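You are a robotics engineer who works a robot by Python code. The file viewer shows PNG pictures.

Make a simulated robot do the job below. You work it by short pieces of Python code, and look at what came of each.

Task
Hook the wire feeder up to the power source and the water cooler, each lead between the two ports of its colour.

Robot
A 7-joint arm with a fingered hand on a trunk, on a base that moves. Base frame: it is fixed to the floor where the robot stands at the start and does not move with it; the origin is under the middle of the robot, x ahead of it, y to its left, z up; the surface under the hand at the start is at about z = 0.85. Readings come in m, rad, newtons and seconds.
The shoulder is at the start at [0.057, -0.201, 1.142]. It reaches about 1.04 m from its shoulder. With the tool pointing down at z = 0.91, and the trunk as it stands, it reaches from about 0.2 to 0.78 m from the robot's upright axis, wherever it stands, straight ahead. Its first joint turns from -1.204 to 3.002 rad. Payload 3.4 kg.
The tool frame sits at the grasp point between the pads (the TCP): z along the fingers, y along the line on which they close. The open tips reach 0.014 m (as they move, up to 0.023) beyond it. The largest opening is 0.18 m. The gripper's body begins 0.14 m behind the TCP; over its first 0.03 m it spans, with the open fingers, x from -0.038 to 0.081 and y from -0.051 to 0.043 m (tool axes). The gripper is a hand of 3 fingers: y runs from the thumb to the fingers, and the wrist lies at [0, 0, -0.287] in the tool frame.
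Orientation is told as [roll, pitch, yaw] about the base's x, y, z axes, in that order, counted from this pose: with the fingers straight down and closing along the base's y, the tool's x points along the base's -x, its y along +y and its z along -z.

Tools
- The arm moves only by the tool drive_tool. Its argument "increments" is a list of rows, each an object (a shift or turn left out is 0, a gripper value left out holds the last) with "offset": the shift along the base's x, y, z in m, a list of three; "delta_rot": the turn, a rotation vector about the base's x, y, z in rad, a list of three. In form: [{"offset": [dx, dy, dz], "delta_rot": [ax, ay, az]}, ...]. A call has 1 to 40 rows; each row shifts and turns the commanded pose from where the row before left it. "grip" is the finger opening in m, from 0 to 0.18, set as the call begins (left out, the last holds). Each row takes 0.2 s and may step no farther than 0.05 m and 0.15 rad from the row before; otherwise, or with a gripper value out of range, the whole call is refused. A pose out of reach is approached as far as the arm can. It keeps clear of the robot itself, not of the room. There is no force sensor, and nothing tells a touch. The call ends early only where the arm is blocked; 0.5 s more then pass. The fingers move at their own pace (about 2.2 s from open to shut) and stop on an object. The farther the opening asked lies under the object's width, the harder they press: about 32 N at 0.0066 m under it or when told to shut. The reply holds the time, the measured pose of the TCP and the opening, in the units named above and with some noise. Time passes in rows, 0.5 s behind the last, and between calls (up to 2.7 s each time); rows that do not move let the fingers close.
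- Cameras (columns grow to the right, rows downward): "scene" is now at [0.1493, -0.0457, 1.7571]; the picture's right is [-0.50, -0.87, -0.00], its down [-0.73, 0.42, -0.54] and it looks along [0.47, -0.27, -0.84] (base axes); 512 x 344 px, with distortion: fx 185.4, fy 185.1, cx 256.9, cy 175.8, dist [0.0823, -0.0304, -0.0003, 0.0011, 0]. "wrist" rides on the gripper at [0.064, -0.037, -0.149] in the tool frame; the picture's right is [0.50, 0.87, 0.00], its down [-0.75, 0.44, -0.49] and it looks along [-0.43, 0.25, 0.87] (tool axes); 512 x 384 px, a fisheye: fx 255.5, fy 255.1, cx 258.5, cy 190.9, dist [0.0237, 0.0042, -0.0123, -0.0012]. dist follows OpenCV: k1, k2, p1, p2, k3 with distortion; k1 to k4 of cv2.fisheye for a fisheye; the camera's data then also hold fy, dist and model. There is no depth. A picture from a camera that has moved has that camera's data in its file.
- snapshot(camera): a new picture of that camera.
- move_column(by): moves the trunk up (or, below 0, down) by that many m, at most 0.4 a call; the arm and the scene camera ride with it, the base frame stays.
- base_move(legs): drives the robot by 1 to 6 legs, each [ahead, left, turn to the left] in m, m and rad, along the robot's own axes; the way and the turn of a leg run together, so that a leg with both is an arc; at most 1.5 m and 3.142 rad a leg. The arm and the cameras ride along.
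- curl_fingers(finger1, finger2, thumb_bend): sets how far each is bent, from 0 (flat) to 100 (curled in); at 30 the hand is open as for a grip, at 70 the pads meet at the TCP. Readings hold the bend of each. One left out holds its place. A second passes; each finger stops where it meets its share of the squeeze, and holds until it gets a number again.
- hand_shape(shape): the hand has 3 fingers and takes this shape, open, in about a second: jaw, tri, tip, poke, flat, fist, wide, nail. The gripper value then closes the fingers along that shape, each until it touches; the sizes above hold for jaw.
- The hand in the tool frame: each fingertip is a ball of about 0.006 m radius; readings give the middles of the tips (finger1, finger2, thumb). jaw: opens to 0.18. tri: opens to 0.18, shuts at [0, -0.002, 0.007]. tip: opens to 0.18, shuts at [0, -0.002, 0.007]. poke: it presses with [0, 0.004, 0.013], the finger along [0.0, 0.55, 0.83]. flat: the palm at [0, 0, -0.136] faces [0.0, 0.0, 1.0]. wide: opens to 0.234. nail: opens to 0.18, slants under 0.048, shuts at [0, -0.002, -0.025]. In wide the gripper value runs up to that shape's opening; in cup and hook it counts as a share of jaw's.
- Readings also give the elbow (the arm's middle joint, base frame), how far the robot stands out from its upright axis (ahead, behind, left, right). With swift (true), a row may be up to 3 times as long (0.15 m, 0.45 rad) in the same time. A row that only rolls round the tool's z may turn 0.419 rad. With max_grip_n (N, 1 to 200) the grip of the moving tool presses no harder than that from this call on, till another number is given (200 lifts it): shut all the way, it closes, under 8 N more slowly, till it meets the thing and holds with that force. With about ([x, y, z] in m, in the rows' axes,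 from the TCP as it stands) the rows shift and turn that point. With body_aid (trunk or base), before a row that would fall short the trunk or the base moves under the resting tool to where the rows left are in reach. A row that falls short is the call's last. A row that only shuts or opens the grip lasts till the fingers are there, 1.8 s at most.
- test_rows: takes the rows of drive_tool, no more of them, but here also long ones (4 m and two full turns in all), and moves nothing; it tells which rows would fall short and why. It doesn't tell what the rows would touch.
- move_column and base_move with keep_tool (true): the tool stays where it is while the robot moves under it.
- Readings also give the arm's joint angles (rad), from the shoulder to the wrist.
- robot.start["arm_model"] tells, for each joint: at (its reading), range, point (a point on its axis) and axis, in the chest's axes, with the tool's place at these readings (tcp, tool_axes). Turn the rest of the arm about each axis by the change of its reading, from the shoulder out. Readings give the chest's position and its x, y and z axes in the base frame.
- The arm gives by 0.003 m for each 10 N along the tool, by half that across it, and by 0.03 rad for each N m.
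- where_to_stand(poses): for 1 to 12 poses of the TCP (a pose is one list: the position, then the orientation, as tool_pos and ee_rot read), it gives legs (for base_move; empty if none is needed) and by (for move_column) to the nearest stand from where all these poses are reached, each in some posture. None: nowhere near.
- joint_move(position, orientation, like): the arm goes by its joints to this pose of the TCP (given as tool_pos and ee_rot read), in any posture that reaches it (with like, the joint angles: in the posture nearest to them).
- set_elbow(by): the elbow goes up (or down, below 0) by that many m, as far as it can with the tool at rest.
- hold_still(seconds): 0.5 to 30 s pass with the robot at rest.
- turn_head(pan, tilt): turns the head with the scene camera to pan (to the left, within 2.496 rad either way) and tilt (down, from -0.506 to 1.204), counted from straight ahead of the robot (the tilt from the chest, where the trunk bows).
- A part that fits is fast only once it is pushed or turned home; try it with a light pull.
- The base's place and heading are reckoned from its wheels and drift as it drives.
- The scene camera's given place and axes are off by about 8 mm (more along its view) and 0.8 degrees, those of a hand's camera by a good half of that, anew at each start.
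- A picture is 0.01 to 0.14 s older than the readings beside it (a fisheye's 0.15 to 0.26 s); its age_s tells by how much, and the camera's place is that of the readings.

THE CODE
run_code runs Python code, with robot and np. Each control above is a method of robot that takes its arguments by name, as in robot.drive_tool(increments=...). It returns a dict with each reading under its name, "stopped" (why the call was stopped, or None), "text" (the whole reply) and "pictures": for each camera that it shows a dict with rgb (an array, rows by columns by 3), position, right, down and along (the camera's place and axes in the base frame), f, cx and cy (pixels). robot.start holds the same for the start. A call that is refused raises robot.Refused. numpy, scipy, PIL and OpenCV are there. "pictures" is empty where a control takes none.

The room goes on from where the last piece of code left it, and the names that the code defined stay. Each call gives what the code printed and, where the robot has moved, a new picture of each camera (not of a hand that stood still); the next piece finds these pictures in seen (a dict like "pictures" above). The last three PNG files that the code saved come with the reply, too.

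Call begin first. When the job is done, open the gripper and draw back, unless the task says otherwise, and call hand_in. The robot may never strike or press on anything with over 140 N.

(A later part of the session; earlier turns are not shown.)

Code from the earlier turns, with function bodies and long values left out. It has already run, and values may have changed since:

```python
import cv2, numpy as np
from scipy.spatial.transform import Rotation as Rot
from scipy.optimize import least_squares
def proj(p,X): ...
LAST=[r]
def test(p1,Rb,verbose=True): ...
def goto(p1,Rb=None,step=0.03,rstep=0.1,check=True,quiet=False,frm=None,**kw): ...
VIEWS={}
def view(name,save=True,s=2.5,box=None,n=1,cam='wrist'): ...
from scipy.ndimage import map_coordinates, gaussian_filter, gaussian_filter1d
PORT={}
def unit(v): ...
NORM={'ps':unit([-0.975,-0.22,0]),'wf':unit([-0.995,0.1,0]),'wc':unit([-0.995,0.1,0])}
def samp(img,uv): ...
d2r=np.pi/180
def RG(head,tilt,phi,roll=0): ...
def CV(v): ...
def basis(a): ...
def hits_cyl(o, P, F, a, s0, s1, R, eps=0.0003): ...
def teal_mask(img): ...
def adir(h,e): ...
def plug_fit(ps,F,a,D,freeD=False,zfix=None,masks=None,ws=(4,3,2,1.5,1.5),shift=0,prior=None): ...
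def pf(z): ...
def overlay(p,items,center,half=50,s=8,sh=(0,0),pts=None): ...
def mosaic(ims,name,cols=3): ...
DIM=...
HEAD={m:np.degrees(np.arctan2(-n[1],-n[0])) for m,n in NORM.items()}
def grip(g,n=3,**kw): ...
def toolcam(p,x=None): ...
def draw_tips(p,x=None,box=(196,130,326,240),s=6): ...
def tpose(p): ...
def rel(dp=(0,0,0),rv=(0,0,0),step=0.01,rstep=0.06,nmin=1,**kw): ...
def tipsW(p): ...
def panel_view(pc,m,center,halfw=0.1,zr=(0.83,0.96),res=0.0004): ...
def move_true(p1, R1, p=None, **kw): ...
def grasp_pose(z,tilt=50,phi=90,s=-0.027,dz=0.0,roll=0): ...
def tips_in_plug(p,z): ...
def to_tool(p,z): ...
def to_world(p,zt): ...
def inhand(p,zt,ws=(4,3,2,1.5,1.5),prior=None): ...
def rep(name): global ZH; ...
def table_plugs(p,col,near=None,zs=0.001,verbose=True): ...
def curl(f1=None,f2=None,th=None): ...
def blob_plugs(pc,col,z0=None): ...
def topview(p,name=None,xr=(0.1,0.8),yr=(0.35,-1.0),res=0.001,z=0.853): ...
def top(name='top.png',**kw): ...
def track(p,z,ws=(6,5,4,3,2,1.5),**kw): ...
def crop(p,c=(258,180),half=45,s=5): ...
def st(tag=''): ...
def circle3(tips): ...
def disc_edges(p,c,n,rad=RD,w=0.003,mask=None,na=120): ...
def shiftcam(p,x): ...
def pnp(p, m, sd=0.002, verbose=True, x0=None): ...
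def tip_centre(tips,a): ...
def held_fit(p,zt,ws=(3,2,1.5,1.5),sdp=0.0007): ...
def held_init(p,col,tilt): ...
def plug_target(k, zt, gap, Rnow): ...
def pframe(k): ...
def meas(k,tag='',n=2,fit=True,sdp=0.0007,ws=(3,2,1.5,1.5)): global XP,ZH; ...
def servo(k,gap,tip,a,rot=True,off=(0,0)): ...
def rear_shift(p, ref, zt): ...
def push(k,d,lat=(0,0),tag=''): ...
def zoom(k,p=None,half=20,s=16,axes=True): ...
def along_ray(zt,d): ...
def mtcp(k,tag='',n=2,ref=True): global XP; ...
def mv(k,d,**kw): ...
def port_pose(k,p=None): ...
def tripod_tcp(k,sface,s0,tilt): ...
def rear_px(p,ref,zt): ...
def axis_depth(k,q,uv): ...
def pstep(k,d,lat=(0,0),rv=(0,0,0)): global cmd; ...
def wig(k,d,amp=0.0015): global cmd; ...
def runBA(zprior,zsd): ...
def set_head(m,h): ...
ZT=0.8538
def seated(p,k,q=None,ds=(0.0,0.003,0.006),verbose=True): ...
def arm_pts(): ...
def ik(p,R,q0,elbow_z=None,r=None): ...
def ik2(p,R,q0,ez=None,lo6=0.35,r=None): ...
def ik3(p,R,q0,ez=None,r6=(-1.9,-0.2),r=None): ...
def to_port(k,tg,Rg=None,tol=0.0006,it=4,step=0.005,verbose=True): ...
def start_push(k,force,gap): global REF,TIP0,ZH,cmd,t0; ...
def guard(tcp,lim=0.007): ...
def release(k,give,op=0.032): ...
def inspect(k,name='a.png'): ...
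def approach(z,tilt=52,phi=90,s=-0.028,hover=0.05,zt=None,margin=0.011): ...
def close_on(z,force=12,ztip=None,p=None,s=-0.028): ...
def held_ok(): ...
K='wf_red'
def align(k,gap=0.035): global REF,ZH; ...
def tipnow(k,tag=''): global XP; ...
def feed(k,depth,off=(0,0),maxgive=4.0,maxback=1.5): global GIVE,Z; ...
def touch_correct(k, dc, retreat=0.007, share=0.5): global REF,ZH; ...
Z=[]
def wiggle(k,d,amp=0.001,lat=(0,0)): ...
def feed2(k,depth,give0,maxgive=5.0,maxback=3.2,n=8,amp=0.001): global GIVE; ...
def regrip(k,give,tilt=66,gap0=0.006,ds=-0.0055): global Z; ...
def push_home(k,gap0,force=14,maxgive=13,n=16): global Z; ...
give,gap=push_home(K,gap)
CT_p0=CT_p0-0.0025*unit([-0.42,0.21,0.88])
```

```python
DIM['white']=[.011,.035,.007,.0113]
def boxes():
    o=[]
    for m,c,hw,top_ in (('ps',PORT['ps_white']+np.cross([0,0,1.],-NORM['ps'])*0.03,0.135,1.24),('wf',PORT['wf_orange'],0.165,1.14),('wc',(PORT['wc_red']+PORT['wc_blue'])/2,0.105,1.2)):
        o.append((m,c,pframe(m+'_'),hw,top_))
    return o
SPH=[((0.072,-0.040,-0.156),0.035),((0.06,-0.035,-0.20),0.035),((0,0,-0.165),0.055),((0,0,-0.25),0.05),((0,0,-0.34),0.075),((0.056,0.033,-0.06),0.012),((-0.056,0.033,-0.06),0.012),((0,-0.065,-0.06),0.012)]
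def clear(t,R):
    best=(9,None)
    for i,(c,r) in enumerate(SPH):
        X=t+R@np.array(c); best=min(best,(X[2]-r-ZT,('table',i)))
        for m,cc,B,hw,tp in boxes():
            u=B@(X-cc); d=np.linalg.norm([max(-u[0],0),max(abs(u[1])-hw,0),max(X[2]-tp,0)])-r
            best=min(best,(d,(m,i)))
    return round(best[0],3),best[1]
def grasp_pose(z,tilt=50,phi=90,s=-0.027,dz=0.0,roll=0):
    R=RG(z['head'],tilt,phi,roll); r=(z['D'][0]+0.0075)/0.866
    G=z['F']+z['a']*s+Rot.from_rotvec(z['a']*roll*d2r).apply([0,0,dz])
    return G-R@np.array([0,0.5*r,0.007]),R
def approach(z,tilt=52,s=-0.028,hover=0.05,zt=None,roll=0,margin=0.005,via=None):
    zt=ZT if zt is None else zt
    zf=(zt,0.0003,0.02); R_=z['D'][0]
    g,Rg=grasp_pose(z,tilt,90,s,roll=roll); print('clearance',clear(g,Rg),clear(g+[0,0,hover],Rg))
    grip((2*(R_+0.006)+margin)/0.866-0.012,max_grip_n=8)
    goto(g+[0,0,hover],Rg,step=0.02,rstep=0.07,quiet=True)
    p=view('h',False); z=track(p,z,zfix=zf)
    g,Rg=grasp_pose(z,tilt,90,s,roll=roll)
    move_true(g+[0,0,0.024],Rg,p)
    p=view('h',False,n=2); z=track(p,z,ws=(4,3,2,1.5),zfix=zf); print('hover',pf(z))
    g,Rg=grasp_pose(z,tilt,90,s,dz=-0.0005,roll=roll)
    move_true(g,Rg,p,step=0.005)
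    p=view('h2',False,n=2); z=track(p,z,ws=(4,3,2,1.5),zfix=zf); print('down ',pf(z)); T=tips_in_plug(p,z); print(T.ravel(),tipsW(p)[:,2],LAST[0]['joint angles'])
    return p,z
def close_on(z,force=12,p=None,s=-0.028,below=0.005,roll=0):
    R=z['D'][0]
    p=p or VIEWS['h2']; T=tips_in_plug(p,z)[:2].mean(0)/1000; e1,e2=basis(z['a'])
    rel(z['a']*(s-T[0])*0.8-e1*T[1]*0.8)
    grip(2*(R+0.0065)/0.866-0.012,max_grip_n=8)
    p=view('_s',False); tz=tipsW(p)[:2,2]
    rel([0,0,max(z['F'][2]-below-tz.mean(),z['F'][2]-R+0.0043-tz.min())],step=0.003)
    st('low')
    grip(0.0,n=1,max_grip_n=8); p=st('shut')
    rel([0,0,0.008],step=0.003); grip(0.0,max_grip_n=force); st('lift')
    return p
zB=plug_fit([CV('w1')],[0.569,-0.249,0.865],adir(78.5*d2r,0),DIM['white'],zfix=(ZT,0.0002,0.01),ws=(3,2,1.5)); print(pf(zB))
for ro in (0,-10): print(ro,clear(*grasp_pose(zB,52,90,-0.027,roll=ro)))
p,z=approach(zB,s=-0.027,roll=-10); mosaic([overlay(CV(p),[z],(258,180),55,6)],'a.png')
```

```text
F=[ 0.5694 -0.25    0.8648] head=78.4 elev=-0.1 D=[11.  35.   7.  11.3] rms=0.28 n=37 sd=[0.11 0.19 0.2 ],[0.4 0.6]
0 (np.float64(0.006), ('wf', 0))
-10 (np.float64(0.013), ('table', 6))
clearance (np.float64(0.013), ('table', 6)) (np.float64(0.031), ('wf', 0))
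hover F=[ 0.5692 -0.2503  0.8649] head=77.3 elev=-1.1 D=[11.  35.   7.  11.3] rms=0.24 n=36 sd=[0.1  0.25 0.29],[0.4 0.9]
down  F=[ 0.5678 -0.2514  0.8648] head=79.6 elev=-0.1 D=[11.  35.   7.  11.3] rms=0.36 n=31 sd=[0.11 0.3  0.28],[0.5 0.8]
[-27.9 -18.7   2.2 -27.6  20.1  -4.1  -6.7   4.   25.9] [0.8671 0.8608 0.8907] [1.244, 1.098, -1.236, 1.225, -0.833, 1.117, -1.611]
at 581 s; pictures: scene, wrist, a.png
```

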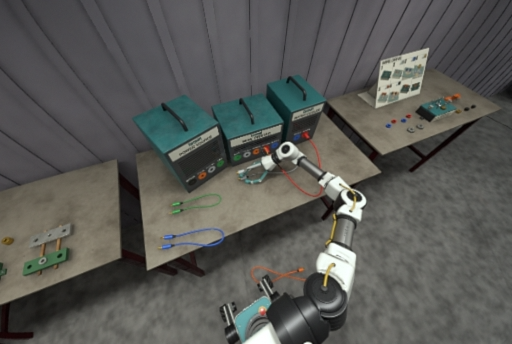

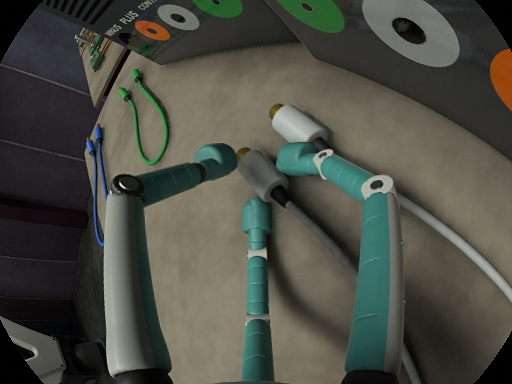

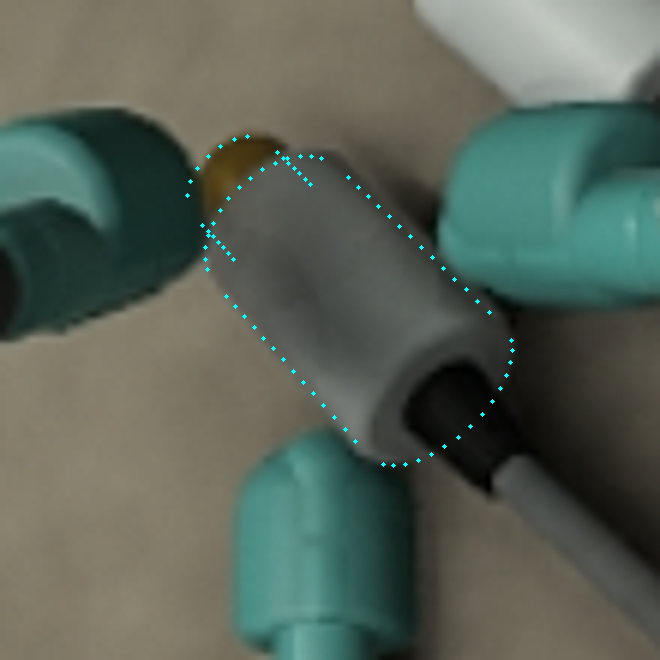

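```python
ims=[]; close_on(z,s=-0.027); assert held_ok()
rel([-0.01,0.01,0.05],step=0.01); st('up'); assert held_ok()
goto([0.52,-0.12,0.935],RG(70,52,90),step=0.012,rstep=0.04); st('left'); assert held_ok(); top('top1.png')
K='ps_white'
goto(PORT[K]+NORM['ps']*0.10+[0,0,0.02],RG(HEAD['ps'],53,90),step=0.012,rstep=0.04); p=st('there'); assert held_ok()
top('top2.png'); mosaic(ims,'a.png',3)
```

```text
low tcp [ 0.5615 -0.2758  0.8734] tips [ 17.9  10.3   7.6 -18.1  10.3   7.2  -0.1 -20.9   6.9] tipz [0.8639 0.8579 0.8854] op 0.0296
shut tcp [ 0.5614 -0.2758  0.8734] tips [ 16.4   7.7   7.1 -15.1   7.4   7.3  -0.1 -11.    5.9] tipz [0.866  0.8607 0.8784] op 0.0201
lift tcp [ 0.5615 -0.2761  0.8812] tips [ 16.5   9.5   7.5 -16.1   8.6   7.   -0.3  -8.7   5.3] tipz [0.8721 0.8675 0.8847] op 0.0199
up tcp [ 0.5516 -0.2648  0.9309] tips [ 17.   10.1   7.1 -16.1   8.6   7.   -0.1  -9.5   5.5] tipz [0.9217 0.9172 0.9349] op 0.0187
at [ 0.5205 -0.1196  0.9369] err mm [0.5 0.4 1.9] rot err [ 0.005 -0.003  0.001] q [1.408, 1.07, -1.335, 1.614, -1.018, 0.906, -0.949]
left tcp [ 0.5214 -0.1215  0.9369] tips [ 17.   10.1   7.1 -16.1   8.6   7.   -0.1  -9.5   5.5] tipz [0.9246 0.9259 0.9411] op 0.0176
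at [ 0.5652 -0.15    0.9423] err mm [-0.4 -0.9 -2.2] rot err [0.001 0.005 0.005] q [1.625, 1.018, -1.408, 2.035, -2.267, 1.047, 0.935]
there tcp [ 0.5648 -0.1503  0.9439] tips [ 17.   10.1   7.1 -16.1   8.6   7.    0.4  -8.1   5.8] tipz [0.9316 0.9328 0.9469] op 0.0177
at 602 s; pictures: scene, wrist, top1.png, top2.png, a.png
```

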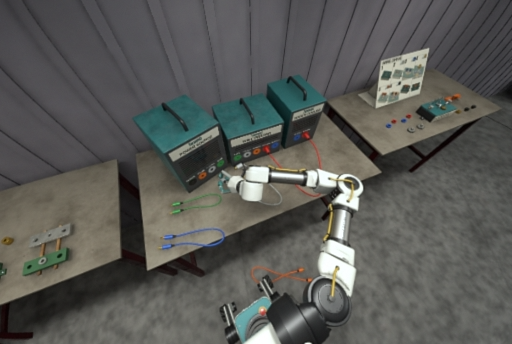

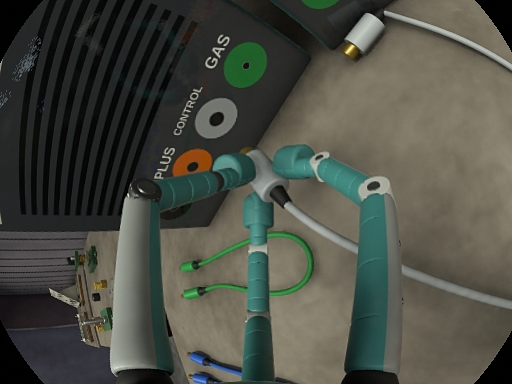

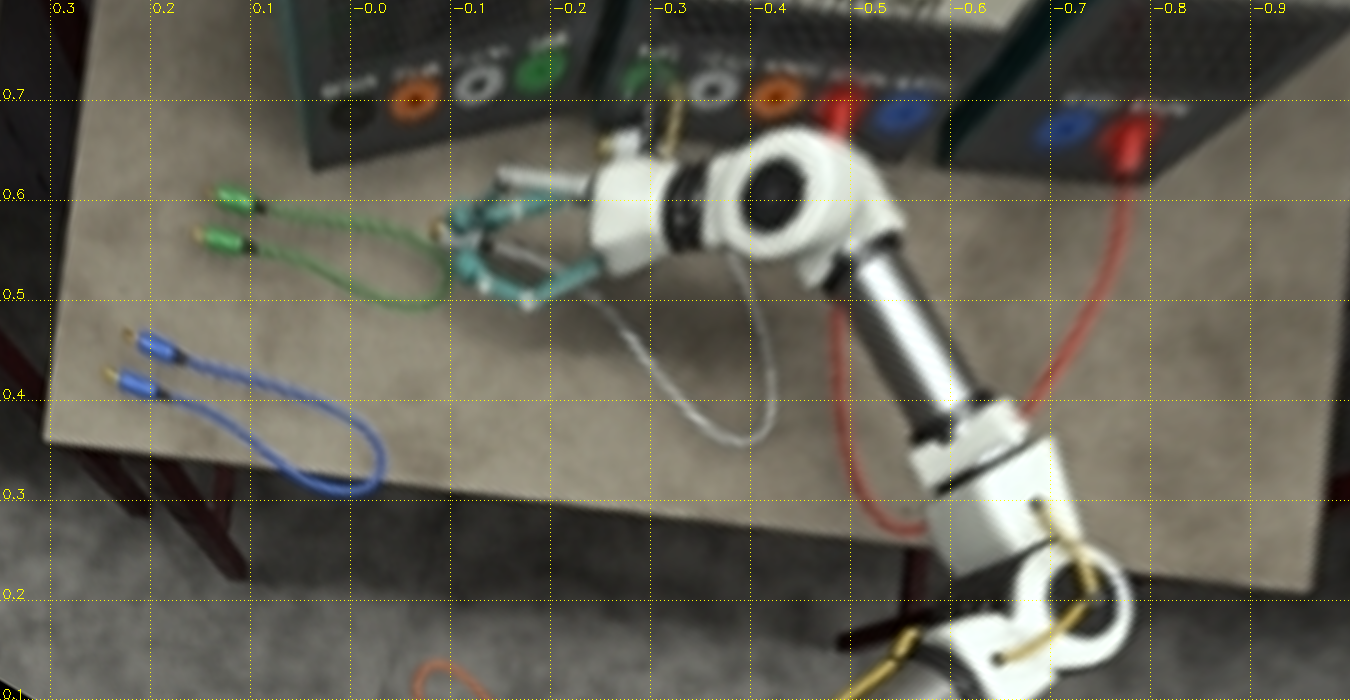

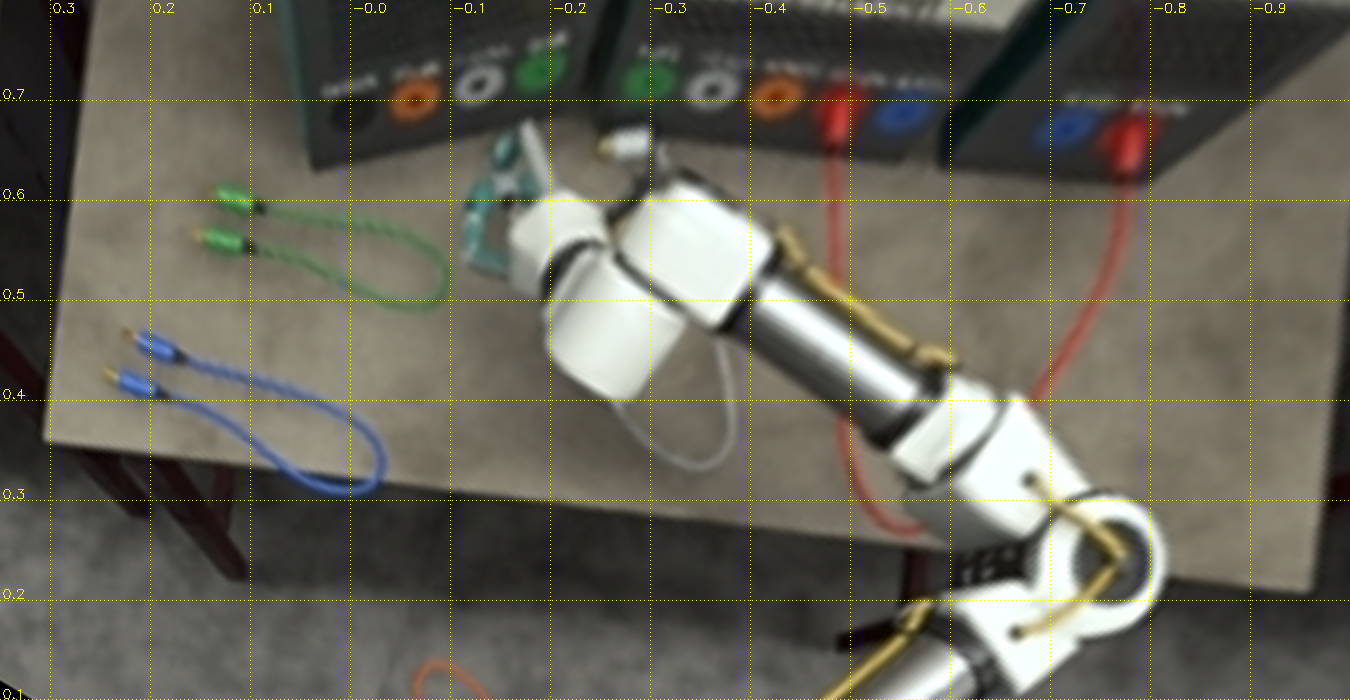

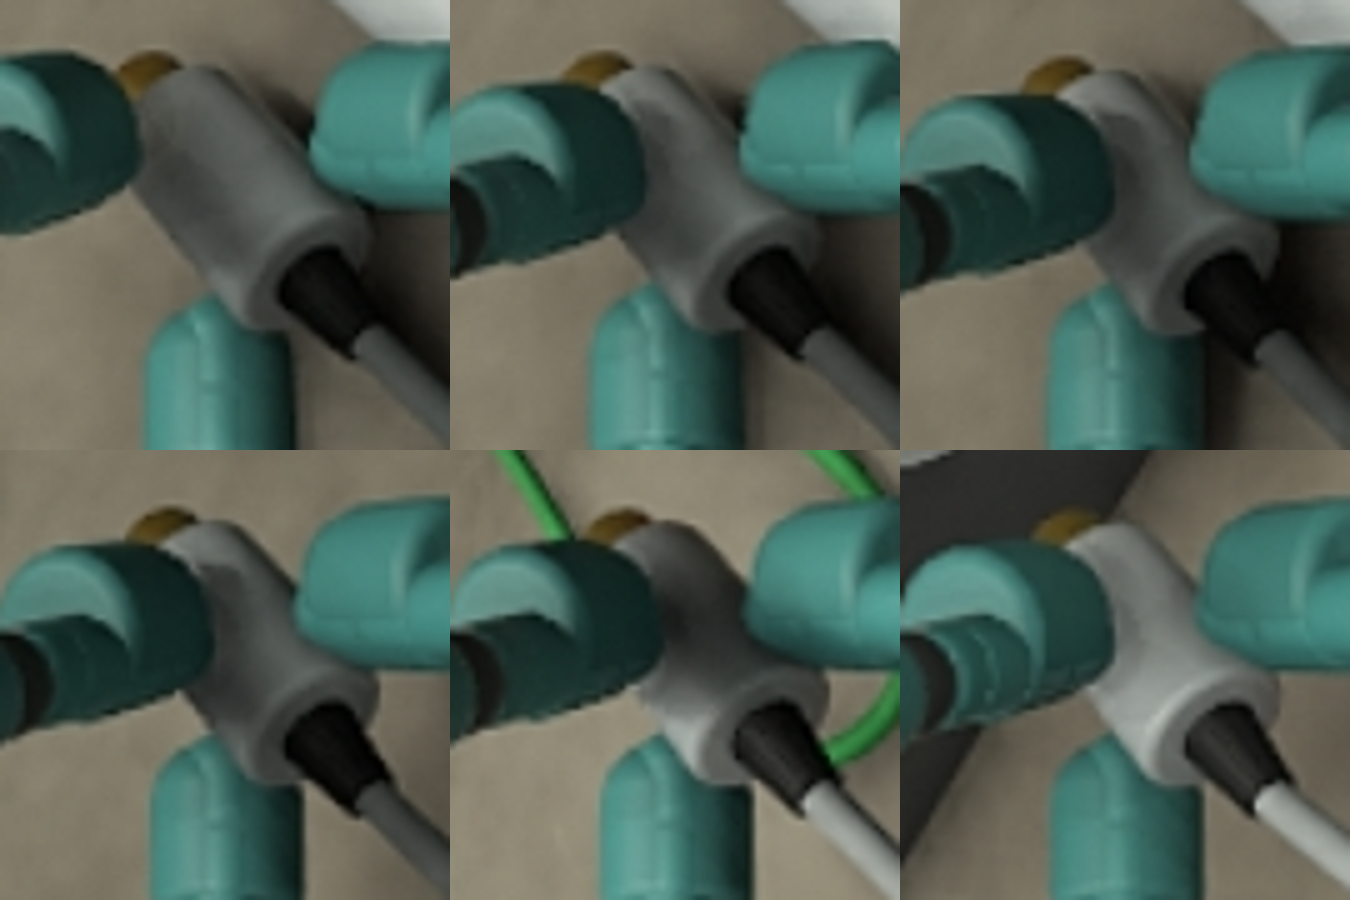

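```python
p=view('h',False,n=4); z,ZH=held_init(p,'white',53); print(pf(z),ZH['F'],ZH['a'],tip_centre(p['r']['fingertips'],ZH['a']))
Z=[align(K,0.04)]
def feed(k,depth,off=(0,0),maxgive=3.5,maxback=1.0,start=0.006):
    global Z,GIVE
    off=np.array(off,float)
    tip,s=tipnow(k,'a')
    for g,gain in ((0.012,1),(start+0.002,0.8),(start,0.7)):
        if -tip[0]>g+0.001 or abs(tip[1:]-off).max()>0.0008:
            mv(k,[-g-tip[0] if -tip[0]>g else 0,*(gain*(off-tip[1:]))],step=0.004); tip,s=tipnow(k,'g')
    d0=tip[0]; c=0; sb=s[0]; ZZ=[]
    for i in range(16):
        stp=0.0015
        mv(k,[stp,*(0.55*(off-tip[1:]))]); c+=stp; tip,s=tipnow(k,str(i)); GIVE=(c-(tip[0]-d0))*1000
        dep=tip[0]*1000-(s[0]-sb); print('        depth %.1f give %.1f'%(dep,GIVE))
        ZZ.append(zoom(k,s=8,half=25))
        if not held_ok() or dep>depth*1000 or s[0]-sb>maxback or GIVE>maxgive: break
    Z+=ZZ[-7:]
    return dep
dep=feed(K,0.006)
mosaic(Z,'a.png',4)
```

```text
F=[ 0.5878 -0.1453  0.926 ] head=10.1 elev=-12.7 D=[11.  35.   7.  11.3] rms=0.27 n=17 sd=[0.57 0.44 0.62],[1.1 1. ] [ 0.0004 -0.0001  0.0296] [ 0.0577 -0.4132  0.9088] (array([0.0004, 0.0095, 0.0071]), np.float64(0.016553281480419867))
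align tip [-68.   -1.8  -0.8] yaw -2.0 el -13.8 [ 0.0007 -0.0003  0.0288] [ 0.0407 -0.3953  0.9177] rms 0.28 n 17
align tip [-39.1   2.4  -1.8] yaw 2.5 el -3.6 [-0.0001 -0.0003  0.0317] [-0.0027 -0.3434  0.9392] rms 0.32 n 16
final [-0.     -0.0003  0.0312] [-0.0037 -0.3429  0.9393] tip [-0.0001 -0.0042  0.0419] free tip [ 0.0022 -0.0069  0.03  ] rms 0.28 n 15 [1.431, 1.038, -1.374, 2.149, -2.806, 0.941, 1.237]
a tip [-40.6  -1.6   1.2] yaw -0.2 el 0.1 back 0.0 across 0.0 m1.00 | tips [ 17  10   7 -16   9   7   0  -8   6]
g tip [-10.9   1.4  -0.7] yaw -0.3 el 0.2 back 0.0 across 0.0 m0.97 | tips [ 17  10   7 -16   9   7   0  -8   6]
g tip [-8.4 -0.   0.1] yaw -0.2 el 0.1 back 0.0 across 0.0 m0.97 | tips [ 17  10   7 -16   9   7   0  -8   6]
g tip [-6.1 -0.5 -0. ] yaw -0.2 el 0.2 back 0.0 across 0.0 m0.97 | tips [ 17  10   7 -16   9   7   0  -8   6]
0 tip [-4.9 -0.2 -0.5] yaw -0.3 el 0.1 back 0.0 across 0.0 m0.97 | tips [ 17  10   7 -16   9   7   0  -8   6]
        depth -4.9 give 0.3
1 tip [-3.2 -0.   0.3] yaw -0.3 el 0.2 back 0.0 across 0.0 m0.97 | tips [ 17  10   7 -16   9   7   0  -8   6]
        depth -3.2 give 0.0
2 tip [-2.5  0.1 -0.1] yaw -0.2 el 0.2 back 0.0 across 0.0 m0.97 | tips [ 17  10   7 -16   9   7   0  -8   6]
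        depth -2.5 give 0.9
3 tip [-1.7 -0.1 -0.7] yaw -0.3 el 0.1 back 1.1 across 0.5 m0.96 | tips [ 17  10   7 -16   9   7   0  -8   6]
        depth -2.8 give 1.6
at 618 s; pictures: scene, wrist, a.png
```

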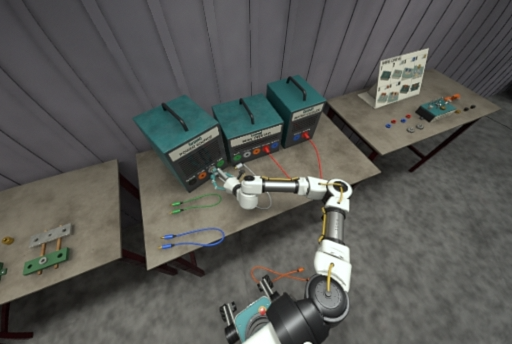

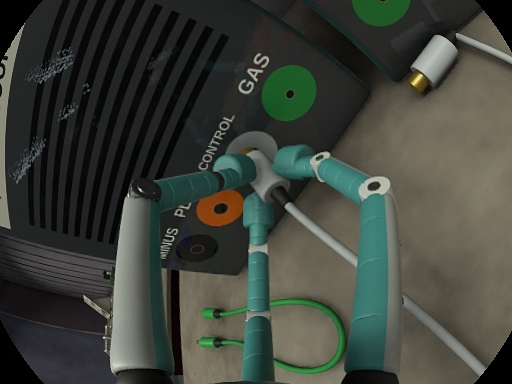

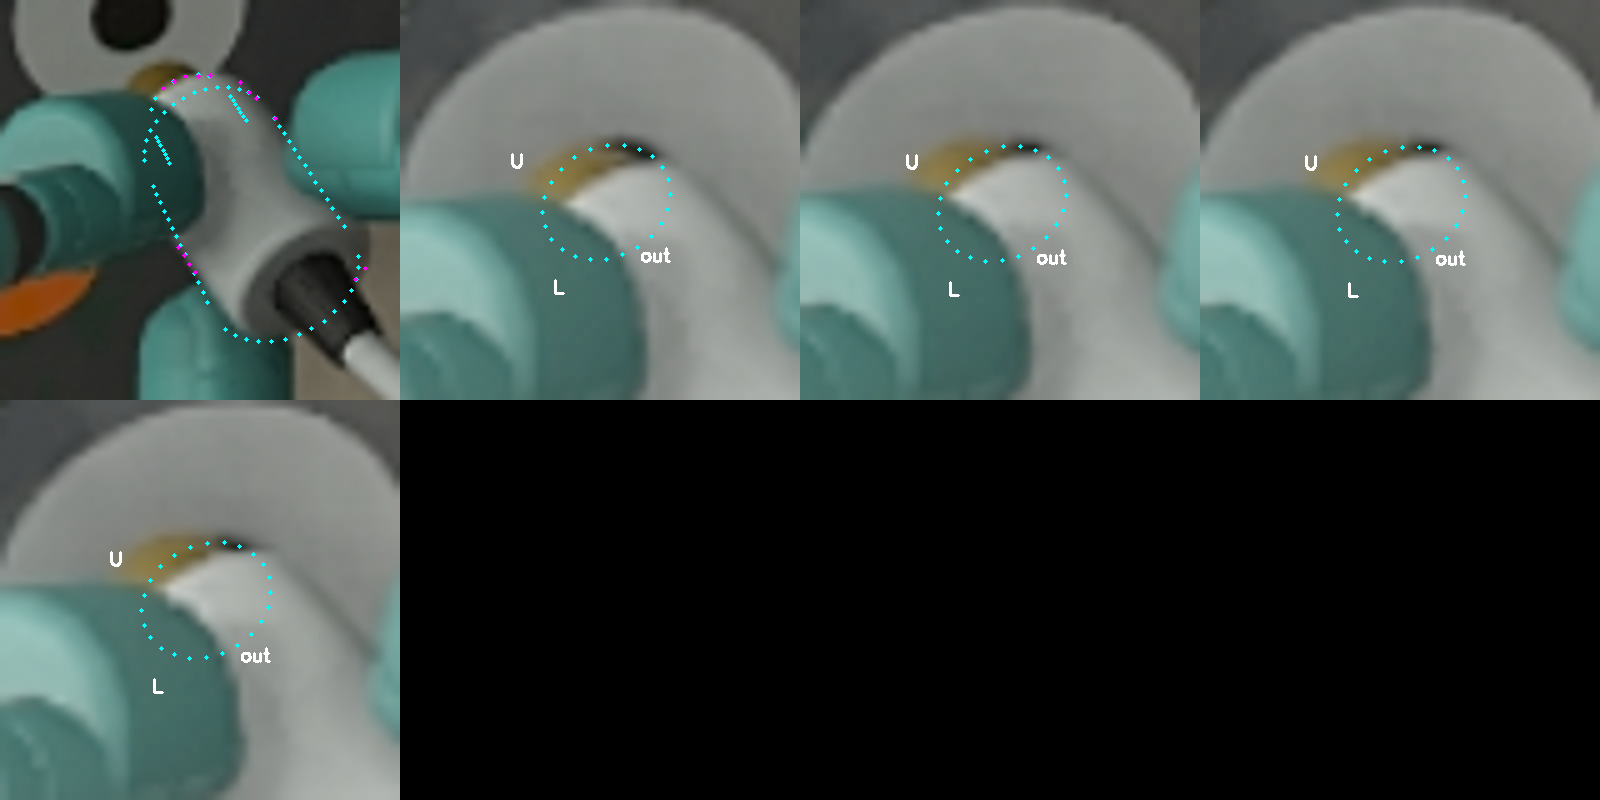

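```python
mv(K,[-0.03,0,0],step=0.004)
goto(PORT[K]+NORM['ps']*0.075+[0,0,0.035],RG(HEAD['ps'],55,90),step=0.008,rstep=0.04); assert held_ok()
p=view('h',False,n=6)
# sleeve shape from a clean view on the table
def relief_overlay(pc,z,RL,c,half=45,s=9):
    r1,r2,Lr=RL; e1,e2=basis(z['a']); an=np.linspace(0,2*np.pi,40); C=np.cos(an)[:,None]*e1+np.sin(an)[:,None]*e2
    B0=z['F']-z['a']*z['D'][1]
    return overlay(pc,[z],c,half,s,pts=proj(pc,np.vstack([B0+r1*C,B0-z['a']*Lr+r2*C])))
REL={'white':[0.0056,0.0035,0.0135],'red':[0.006,0.0045,0.0135]}
zw=plug_fit([CV('v12')],[0.5674,-0.2477,0.865],adir(78.5*d2r,0),DIM['white'],zfix=(ZT,0.0002,0.01),ws=(3,2,1.5))
zw=plug_fit([CV('v11')],[0.5674,-0.2477,0.865],adir(78.5*d2r,0),DIM['white'],zfix=(ZT,0.0002,0.01),ws=(3,2,1.5))
zr=plug_fit([CV('t0')],[0.489,-0.137,0.8625],adir(73.7*d2r,0),DIM['red'],zfix=(ZT,0.0002,0.01),ws=(3,2,1.5))
mosaic([relief_overlay(CV('v11'),zw,REL['white'],proj(CV('v11'),zw['F']-zw['a']*0.025),40,8),relief_overlay(CV('t0'),zr,REL['red'],proj(CV('t0'),zr['F']-zr['a']*0.035),40,8),crop(p,(258,178),40,8)],'a.png')
```

```text
at [ 0.5911 -0.144   0.9598] err mm [ 1.2 -0.7  0.3] rot err [-0.001 -0.001  0.003] q [1.658, 0.979, -1.417, 1.974, -2.274, 1.021, 0.925]
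at 622 s; pictures: scene, wrist, a.png
```

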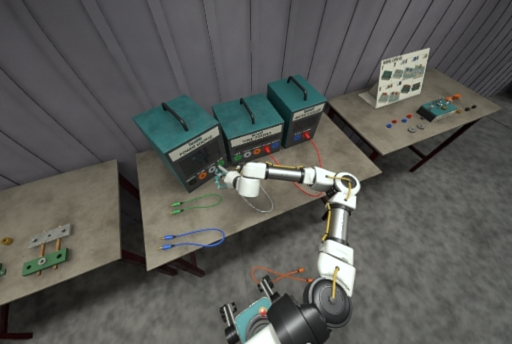

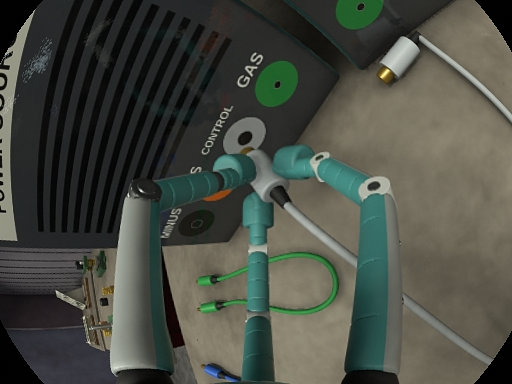

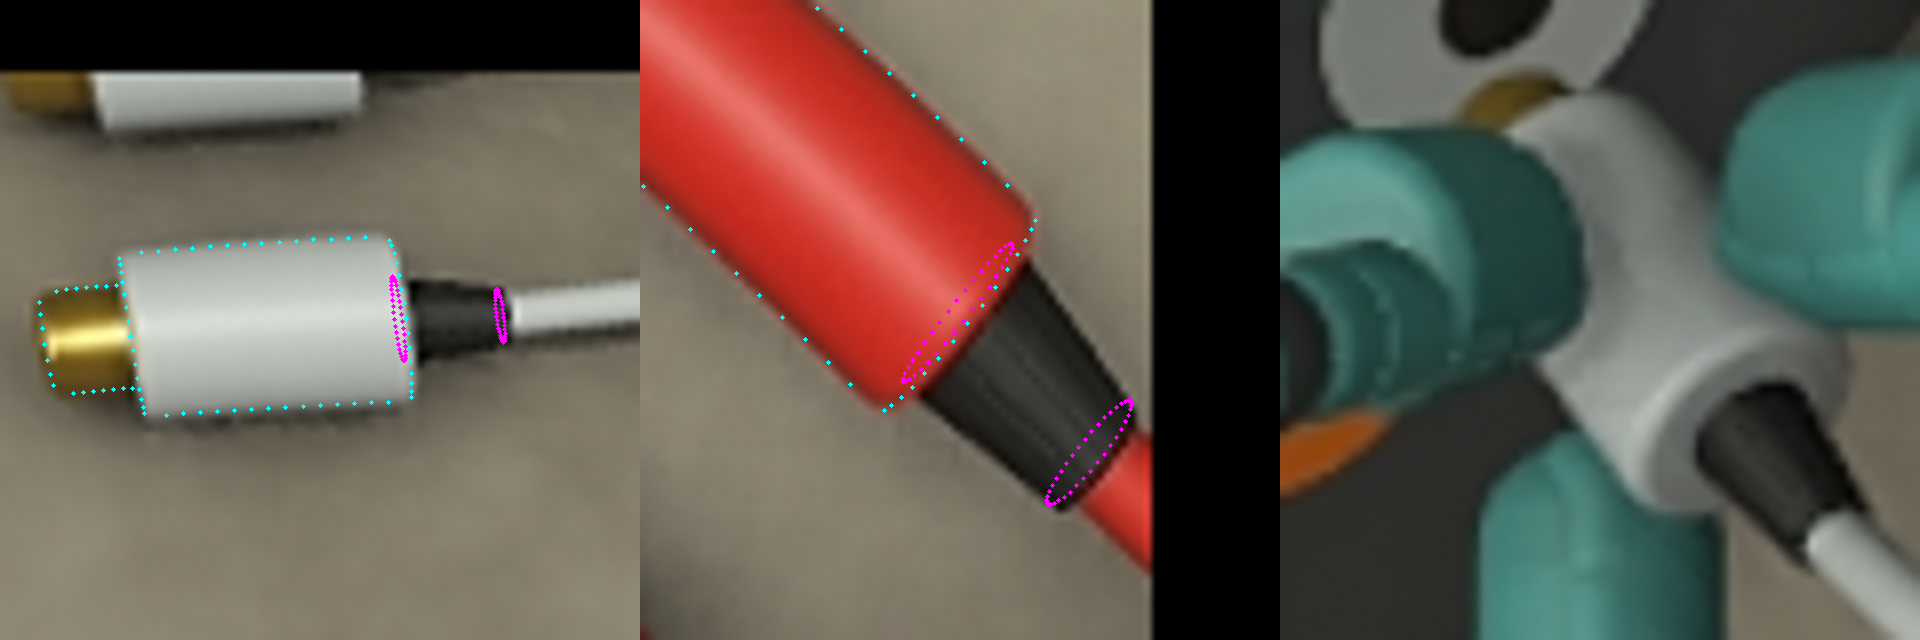

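```python
# M: Rb,Lb,Rp,Lp,r1,r2,Lr,rc,fb,fp
def m_spec():
    sp=[]
    for sg in (-1,1):
        for t in np.linspace(0.03,0.97,14): sp.append((0,0,sg,t))
        for t in np.linspace(0.25,0.95,7): sp.append((1,0,sg,t))
        for t in np.linspace(0.1,0.9,7): sp.append((2,0,sg,t))
    for t in np.linspace(-0.92,0.92,19): sp.append((0,1,1,t)); sp.append((0,1,0,t))
    for t in np.linspace(-0.9,0.9,11): sp.append((1,1,1,t))
    for t in np.linspace(-0.85,0.85,9): sp.append((2,2,1,t))
    for t in np.linspace(-0.6,0.6,5): sp.append((3,2,1,t))
    return np.array(sp)
MSP=m_spec()
def m_pts(o,F,a,M,sp=MSP):
    Rb,Lb,Rp,Lp,r1,r2,Lr,rc,fb,fp=M
    tab=np.array([[-Lb+fb,-fb,Rb-fb,Rb-fb,fb],[0,Lp-fp,Rp-fp,Rp-fp,fp],[-Lb-Lr,-Lb,r2,r1,0],[-Lb-Lr-0.005,-Lb-Lr,rc,rc,0]])
    s0,s1,ra,rb,f=tab[sp[:,0].astype(int)].T; kind=sp[:,1]; sg=sp[:,2]; t=sp[:,3]
    w=o-F; so_=w@a; wp=w-so_*a; d=np.linalg.norm(wp); u=wp/d; v=np.cross(a,u)
    s=np.where(kind==0,s0+t*(s1-s0),np.where(sg==1,s1,s0)); k=(rb-ra)/(s1-s0); R=ra+k*(s-s0)
    al=np.arccos(np.clip((R+k*(so_-s))/d,-1,1))
    facing=np.where(sg==1,so_>s,so_<s)&(kind==1)
    ang=np.where(kind==0,sg*al,np.where(facing,np.pi+t*(np.pi-al),t*al))
    rad=np.cos(ang)[:,None]*u+np.sin(ang)[:,None]*v
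    P=F+s[:,None]*a+R[:,None]*rad
    T=np.where((kind==0)[:,None],a[None,:]+k[:,None]*rad,np.cross(a,rad))
    N=np.where((kind==0)[:,None],rad,np.where((sg==1)[:,None],a,-a)[None][0]+np.where(kind==1,0.8,0)[:,None]*rad*0)
    return P,T,N,f,rad
def m_proj(p,F,a,M,sp=MSP):
    o=p['position']; P,T,N,f,rad=m_pts(o,F,a,M,sp)
    v=P-o; v/=np.linalg.norm(v,axis=1)[:,None]; n3=np.cross(v,T); n3/=np.linalg.norm(n3,axis=1)[:,None]; n3*=np.sign((n3*N).sum(1))[:,None]
    P2=P+n3*f[:,None]; uv=proj(p,P2); dn=proj(p,P2+n3*1e-4)-uv
    return uv,dn/np.linalg.norm(dn,axis=1)[:,None],P2
def m_vis(p,F,a,M,mask,inport=False):
    Rb,Lb,Rp,Lp,r1,r2,Lr,rc,fb,fp=M; o=p['position']; sp=MSP; uv,n,P=m_proj(p,F,a,M)
    far=o+(P-o)*1.25; part=sp[:,0]; kind=sp[:,1]
    vis=~((part!=0)&hits_cyl(o,P,F,a,-Lb,0,Rb,eps=1e-4 if False else 4e-4))
    vis&=~((part==1)&hits_cyl(o,P,F,a,-Lb,0.0012,Rb+0.0012))
    vis&=~((part==0)&(sp[:,2]==0)&(kind==1)&hits_cyl(o,far,F,a,-Lb-Lr-0.02,-Lb,r1+0.001))
    if inport: vis&=part!=1
    vis&=(uv[:,0]>4)&(uv[:,0]<p['rgb'].shape[1]-5)&(uv[:,1]>4)&(uv[:,1]<p['rgb'].shape[0]-5)
    for k in (-1,0,1):
        q=np.round(uv+n*k).astype(int); vis&=~mask[np.clip(q[:,1],0,mask.shape[0]-1),np.clip(q[:,0],0,mask.shape[1]-1)]
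    return vis,uv,n
def m_edges(p,F,a,M,w,mask,inport=False):
    vis,uv,n=m_vis(p,F,a,M,mask,inport); sp=MSP
    ts=np.arange(-w-1.5,w+1.51,0.25); tt=np.c_[-n[:,1],n[:,0]]
    I=sum(samp(p['rgb'],uv[:,None,:]+n[:,None,:]*ts[None,:,None]+k*tt[:,None,:]) for k in(-0.6,0,0.6))/3
    Gs=gaussian_filter1d(np.sqrt(I+4),2.0,axis=1,order=1,mode='nearest'); g=np.linalg.norm(Gs,axis=2)
    G=gaussian_filter1d(I,2.0,axis=1,order=1,mode='nearest'); gl=np.linalg.norm(G,axis=2)
    lum=Gs.sum(2); pol=np.where(sp[:,0]==2,1,np.where(sp[:,0]==3,-1,0))[:,None]
    g=np.where(pol*lum<0,0,g); gl=np.where(pol*lum<0,0,gl)
    gs=g*np.exp(-ts**2/(2*(w*1.2)**2)); gs[:,:6]=0; gs[:,-6:]=0
    j=gs.argmax(1); ii=np.arange(len(j)); j=np.clip(j,1,len(ts)-2)
    for _ in range(3): j=np.clip(j+np.where(gl[ii,j+1]>gl[ii,j],1,np.where(gl[ii,j-1]>gl[ii,j],-1,0)),1,len(ts)-2)
    y0,y1,y2=gl[ii,j-1],gl[ii,j],gl[ii,j+1]
    off=ts[j]+0.25*np.clip(0.5*(y0-y2)/np.minimum(y0-2*y1+y2,-1e-9),-1,1)
    vis&=(g[ii,j]>0.11)&(abs(off)<w)
    return sp[vis],(uv+n*off[:,None])[vis],n[vis],np.clip(g[ii,j]/0.3,0.4,1)[vis]
rob=lambda r,c=0.35:np.sign(r)*np.sqrt(c*c*np.log1p((r/c)**2))
def m_fit(items,M,free=None,ws=(3,2,1.5,1.2),inport=False):
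    # items: (picture,F,a,prior(F,a)); one pose per picture, shared shape
    M0=np.array(M,float); free=free or []; masks=[teal_mask(it[0]['rgb']) for it in items]
    x=np.concatenate([np.r_[F,np.arctan2(a[1],a[0]),np.arcsin(unit(a)[2])] for _,F,a,_ in items]+[M0[free]]); K_=5*len(items)
    def un(x):
        M=M0.copy(); M[free]=x[K_:]; return M,[(x[5*i:5*i+3],adir(x[5*i+3],x[5*i+4])) for i in range(len(items))]
    for w in ws:
        M,ps=un(x); E=[m_edges(it[0],F,a,M,w,m,inport) for it,(F,a),m in zip(items,ps,masks)]
        def res(x):
            M,ps=un(x); out=[]; pr=[]
            for it,(F,a),(sp,e,n,wt) in zip(items,ps,E):
                if len(sp): out.append(wt*rob(((m_proj(it[0],F,a,M,sp)[0]-e)*n).sum(1)))
                if it[3] is not None: pr.append(0.3*np.asarray(it[3](F,a,M)))
            return np.concatenate(out+pr+[(x[K_:]-M0[free])/0.002*0.3])
        so=least_squares(res,x,x_scale=np.r_[np.tile([1e-3]*3+[.02,.02],len(items)),[1e-3]*len(free)],max_nfev=25); x=so.x
    M,ps=un(x); out=[]; i0=0
    for (F,a),e in zip(ps,E):
        n=len(e[0]); out.append(dict(F=F,a=a,D=M[:4].copy(),Mo=M,head=np.degrees(np.arctan2(a[1],a[0])),elev=np.degrees(np.arcsin(a[2])),n=n,rms=float(np.sqrt(np.mean(so.fun[i0:i0+n]**2))) if n else 9,E=e[1])); i0+=n
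    return out,M
def m_over(p,z,c,half=42,s=6,gamma=0.8):
    im=overlay(p,[],c,half,s); im=np.ascontiguousarray(np.clip(255*(im/255.)**gamma,0,255).astype(np.uint8)); c0=np.round(c).astype(int)-half
    vis,uv,n=m_vis(p,z['F'],z['a'],z['Mo'],np.zeros(p['rgb'].shape[:2],bool))
    for q in uv[vis]: cv2.circle(im,tuple(np.round((q-c0+.5)*s-.5).astype(int).tolist()),2,(0,255,255),-1)
    for q in z.get('E',[]): cv2.circle(im,tuple(np.round((q-c0+.5)*s-.5).astype(int).tolist()),1,(255,0,255),-1)
    return im
def pm(z): return f"F={z['F']} head={z['head']:.1f} elev={z['elev']:.1f} rms={z['rms']:.2f} n={z['n']}"
ontable=lambda F,a,M:[(F[2]-M[0]-ZT)/0.0004,a[2]/0.02]
MOD={'white':np.array([11,36,7,11.5,5.6,3.6,14,2.7,1,1])/1e3,'red':np.array([8.7,35.5,4.25,17.8,6,4.5,14,3.5,1,1])/1e3}
its=[(CV(v),F,a,ontable) for v,F,a in [('v11',[0.5677,-0.2486,0.865],adir(78.5*d2r,0)),('v12',[0.5674,-0.2477,0.865],adir(78.5*d2r,0)),('v10',[0.5679,-0.2487,0.865],adir(78*d2r,0)),('v10',[0.6106,-0.2586,0.865],adir(77*d2r,0)),('w1',[0.6121,-0.2592,0.865],adir(77*d2r,0)),('v9',[0.569,-0.249,0.865],adir(78*d2r,0))]]
zs,MOD['white']=m_fit(its,MOD['white'],list(range(10))); print('white',np.round(MOD['white']*1e3,2)); ims=[]
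for it,z in zip(its,zs): print(pm(z)); ims.append(m_over(it[0],z,proj(it[0],z['F']-z['a']*0.018),40,4))
its=[(CV(v),F,a,ontable) for v,F,a in [('t0',[0.4883,-0.1373,0.8625],adir(73.6*d2r,0)),('t8',[0.488,-0.138,0.8625],adir(73.6*d2r,0)),('v11',[0.4883,-0.1373,0.8625],adir(73.6*d2r,0)),('v12',[0.4883,-0.1373,0.8625],adir(73.6*d2r,0))]]
zs,MOD['red']=m_fit(its,MOD['red'],list(range(10))); print('red',np.round(MOD['red']*1e3,2))
for it,z in zip(its,zs): print(pm(z)); ims.append(m_over(it[0],z,proj(it[0],z['F']-z['a']*0.016),53,3))
mosaic(ims,'a.png',5)
```

```text
white [10.95 35.52  6.76 12.38  5.76  4.01 14.15  2.38  0.31  2.94]
F=[ 0.5682 -0.2487  0.865 ] head=77.3 elev=0.1 rms=0.20 n=96
F=[ 0.5677 -0.2477  0.8652] head=77.6 elev=-0.2 rms=0.23 n=97
F=[ 0.5682 -0.2486  0.8645] head=77.6 elev=1.0 rms=0.21 n=119
F=[ 0.6109 -0.2585  0.8644] head=77.0 elev=1.1 rms=0.22 n=116
F=[ 0.6121 -0.259   0.8646] head=77.9 elev=0.8 rms=0.20 n=97
F=[ 0.5665 -0.2497  0.8648] head=77.8 elev=0.6 rms=0.25 n=94
red [ 8.79 35.54  4.3  17.83  6.33  4.35 14.4   3.06  1.58  3.08]
F=[ 0.4888 -0.1362  0.8622] head=73.8 elev=1.9 rms=0.14 n=97
F=[ 0.4879 -0.1372  0.8628] head=73.8 elev=1.7 rms=0.13 n=93
F=[ 0.4885 -0.138   0.8626] head=73.5 elev=0.6 rms=0.14 n=104
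F=[ 0.4883 -0.1375  0.8627] head=73.9 elev=-0.2 rms=0.13 n=102
at 622 s; pictures: a.png
```

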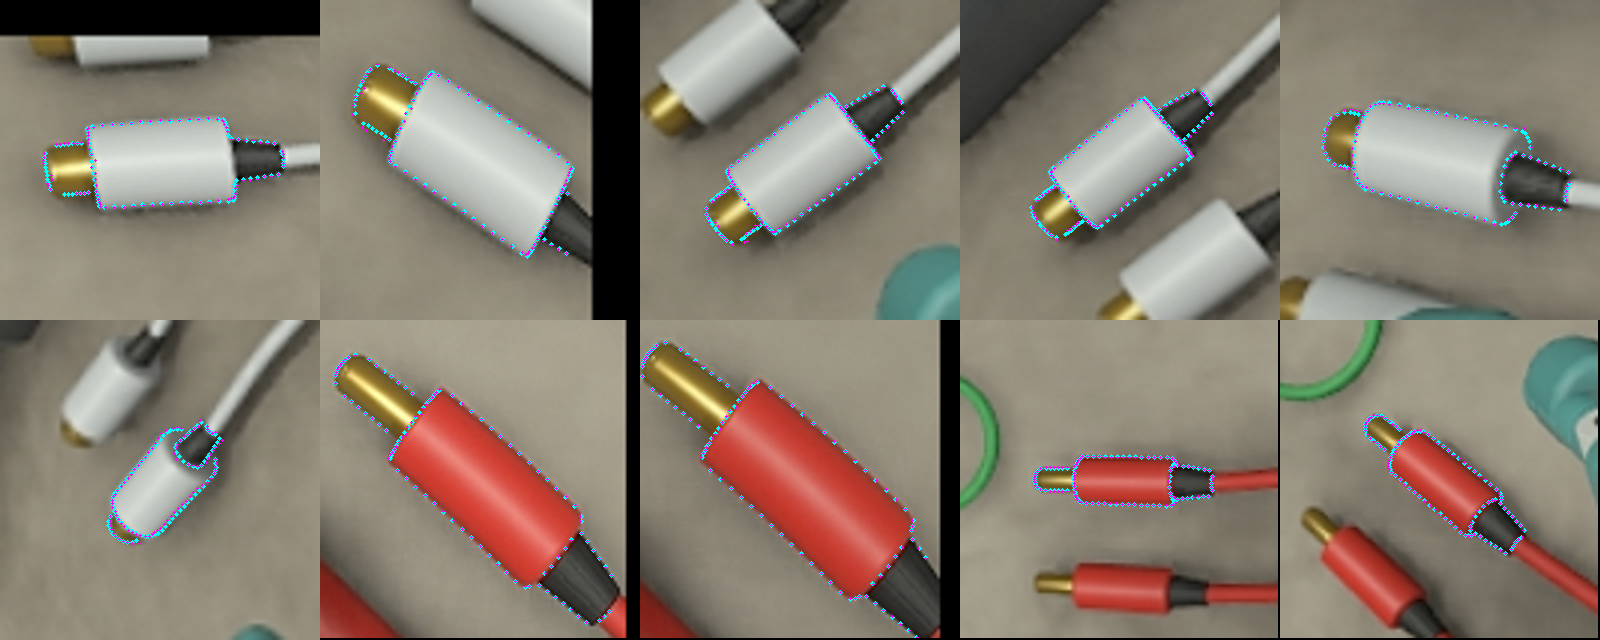

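```python
MOD['blue']=MOD['red'].copy()
for c in ('red','blue','white'): DIM[c]=list(MOD[c][:4])
def held_fit(p,zt,ws=(2,1.5,1.2),sdp=0.001,apri=None):
    t,R=tpose(p); C,rr=tip_centre(p['r']['fingertips'],zt['a']); Cw=t+R@C
    def prior(F,a,M):
        d=Cw-F; d=d-(d@a)*a; o=list(d/sdp) if sdp else [0]
        if apri is not None: o+=list((R.T@a-apri[0])/apri[1])
        return o
    w=to_world(p,zt); z=m_fit([(CV(p),w['F'],w['a'],prior)],zt['Mo'],ws=ws)[0][0]; return z,to_tool(p,z)
def held_init(p,col,tilt,verbose=True):
    res=[]
    for dt in (0,5):
      a=np.array([0,-np.cos((tilt+dt)*d2r),np.sin((tilt+dt)*d2r)]); C,rr=tip_centre(p['r']['fingertips'],a)
      for s in (0.021,0.024,0.027,0.030):
        z,zt=held_fit(p,dict(F=C+a*s,a=a,D=MOD[col][:4],Mo=MOD[col]),ws=(4,3,2,1.5,1.2),apri=(a,0.1))
        res.append((z['rms']-0.006*z['n'],z,zt))
    res.sort(key=lambda r:r[0])
    if verbose:
        for r in res[:4]: print('  ',round(r[0],3),r[1]['n'],round(r[1]['rms'],2),r[2]['F'],r[2]['a'])
    return res[0][1],res[0][2]
p=VIEWS['h']; z,ZH=held_init(p,'white',53); print(pm(z)); z0,zt0=held_fit(p,ZH,sdp=0); print(pm(z0),zt0['F'],zt0['a'])
p2=VIEWS['i0']; z2,zt2=held_init(p2,'red',53); print(pm(z2), 'tip',zt2['F']+zt2['a']*0.0178)
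mosaic([m_over(CV(p),z,(258,178),42,8),m_over(CV(p2),z2,(258,178),42,8)],'a.png')
```

```text
-0.083 56 0.25 [ 0.0015 -0.0048  0.0299] [ 0.0195 -0.5567  0.8305]
   -0.083 56 0.25 [ 0.0015 -0.0048  0.0299] [ 0.0195 -0.5567  0.8305]
   -0.083 56 0.25 [ 0.0015 -0.0048  0.0299] [ 0.0195 -0.5567  0.8305]
   -0.081 56 0.26 [ 0.0014 -0.0047  0.0303] [ 0.0219 -0.559   0.8289]
F=[ 0.6181 -0.1401  0.9477] head=12.5 elev=-1.1 rms=0.25 n=56
F=[ 0.6178 -0.1402  0.9479] head=12.6 elev=-1.2 rms=0.25 n=56 [ 0.0016 -0.0049  0.0295] [ 0.0173 -0.5547  0.8319]
   -0.172 59 0.18 [ 0.0006 -0.0065  0.0263] [ 0.0266 -0.6042  0.7964]
   -0.172 59 0.18 [ 0.0006 -0.0065  0.0263] [ 0.0266 -0.6042  0.7964]
   -0.172 59 0.18 [ 0.0006 -0.0065  0.0263] [ 0.0266 -0.6042  0.7964]
   -0.172 59 0.18 [ 0.0006 -0.0065  0.0263] [ 0.0266 -0.6042  0.7964]
F=[ 0.57   -0.7375  0.928 ] head=-6.0 elev=1.8 rms=0.18 n=59 tip [ 0.001  -0.0173  0.0405]
at 622 s; pictures: a.png
```

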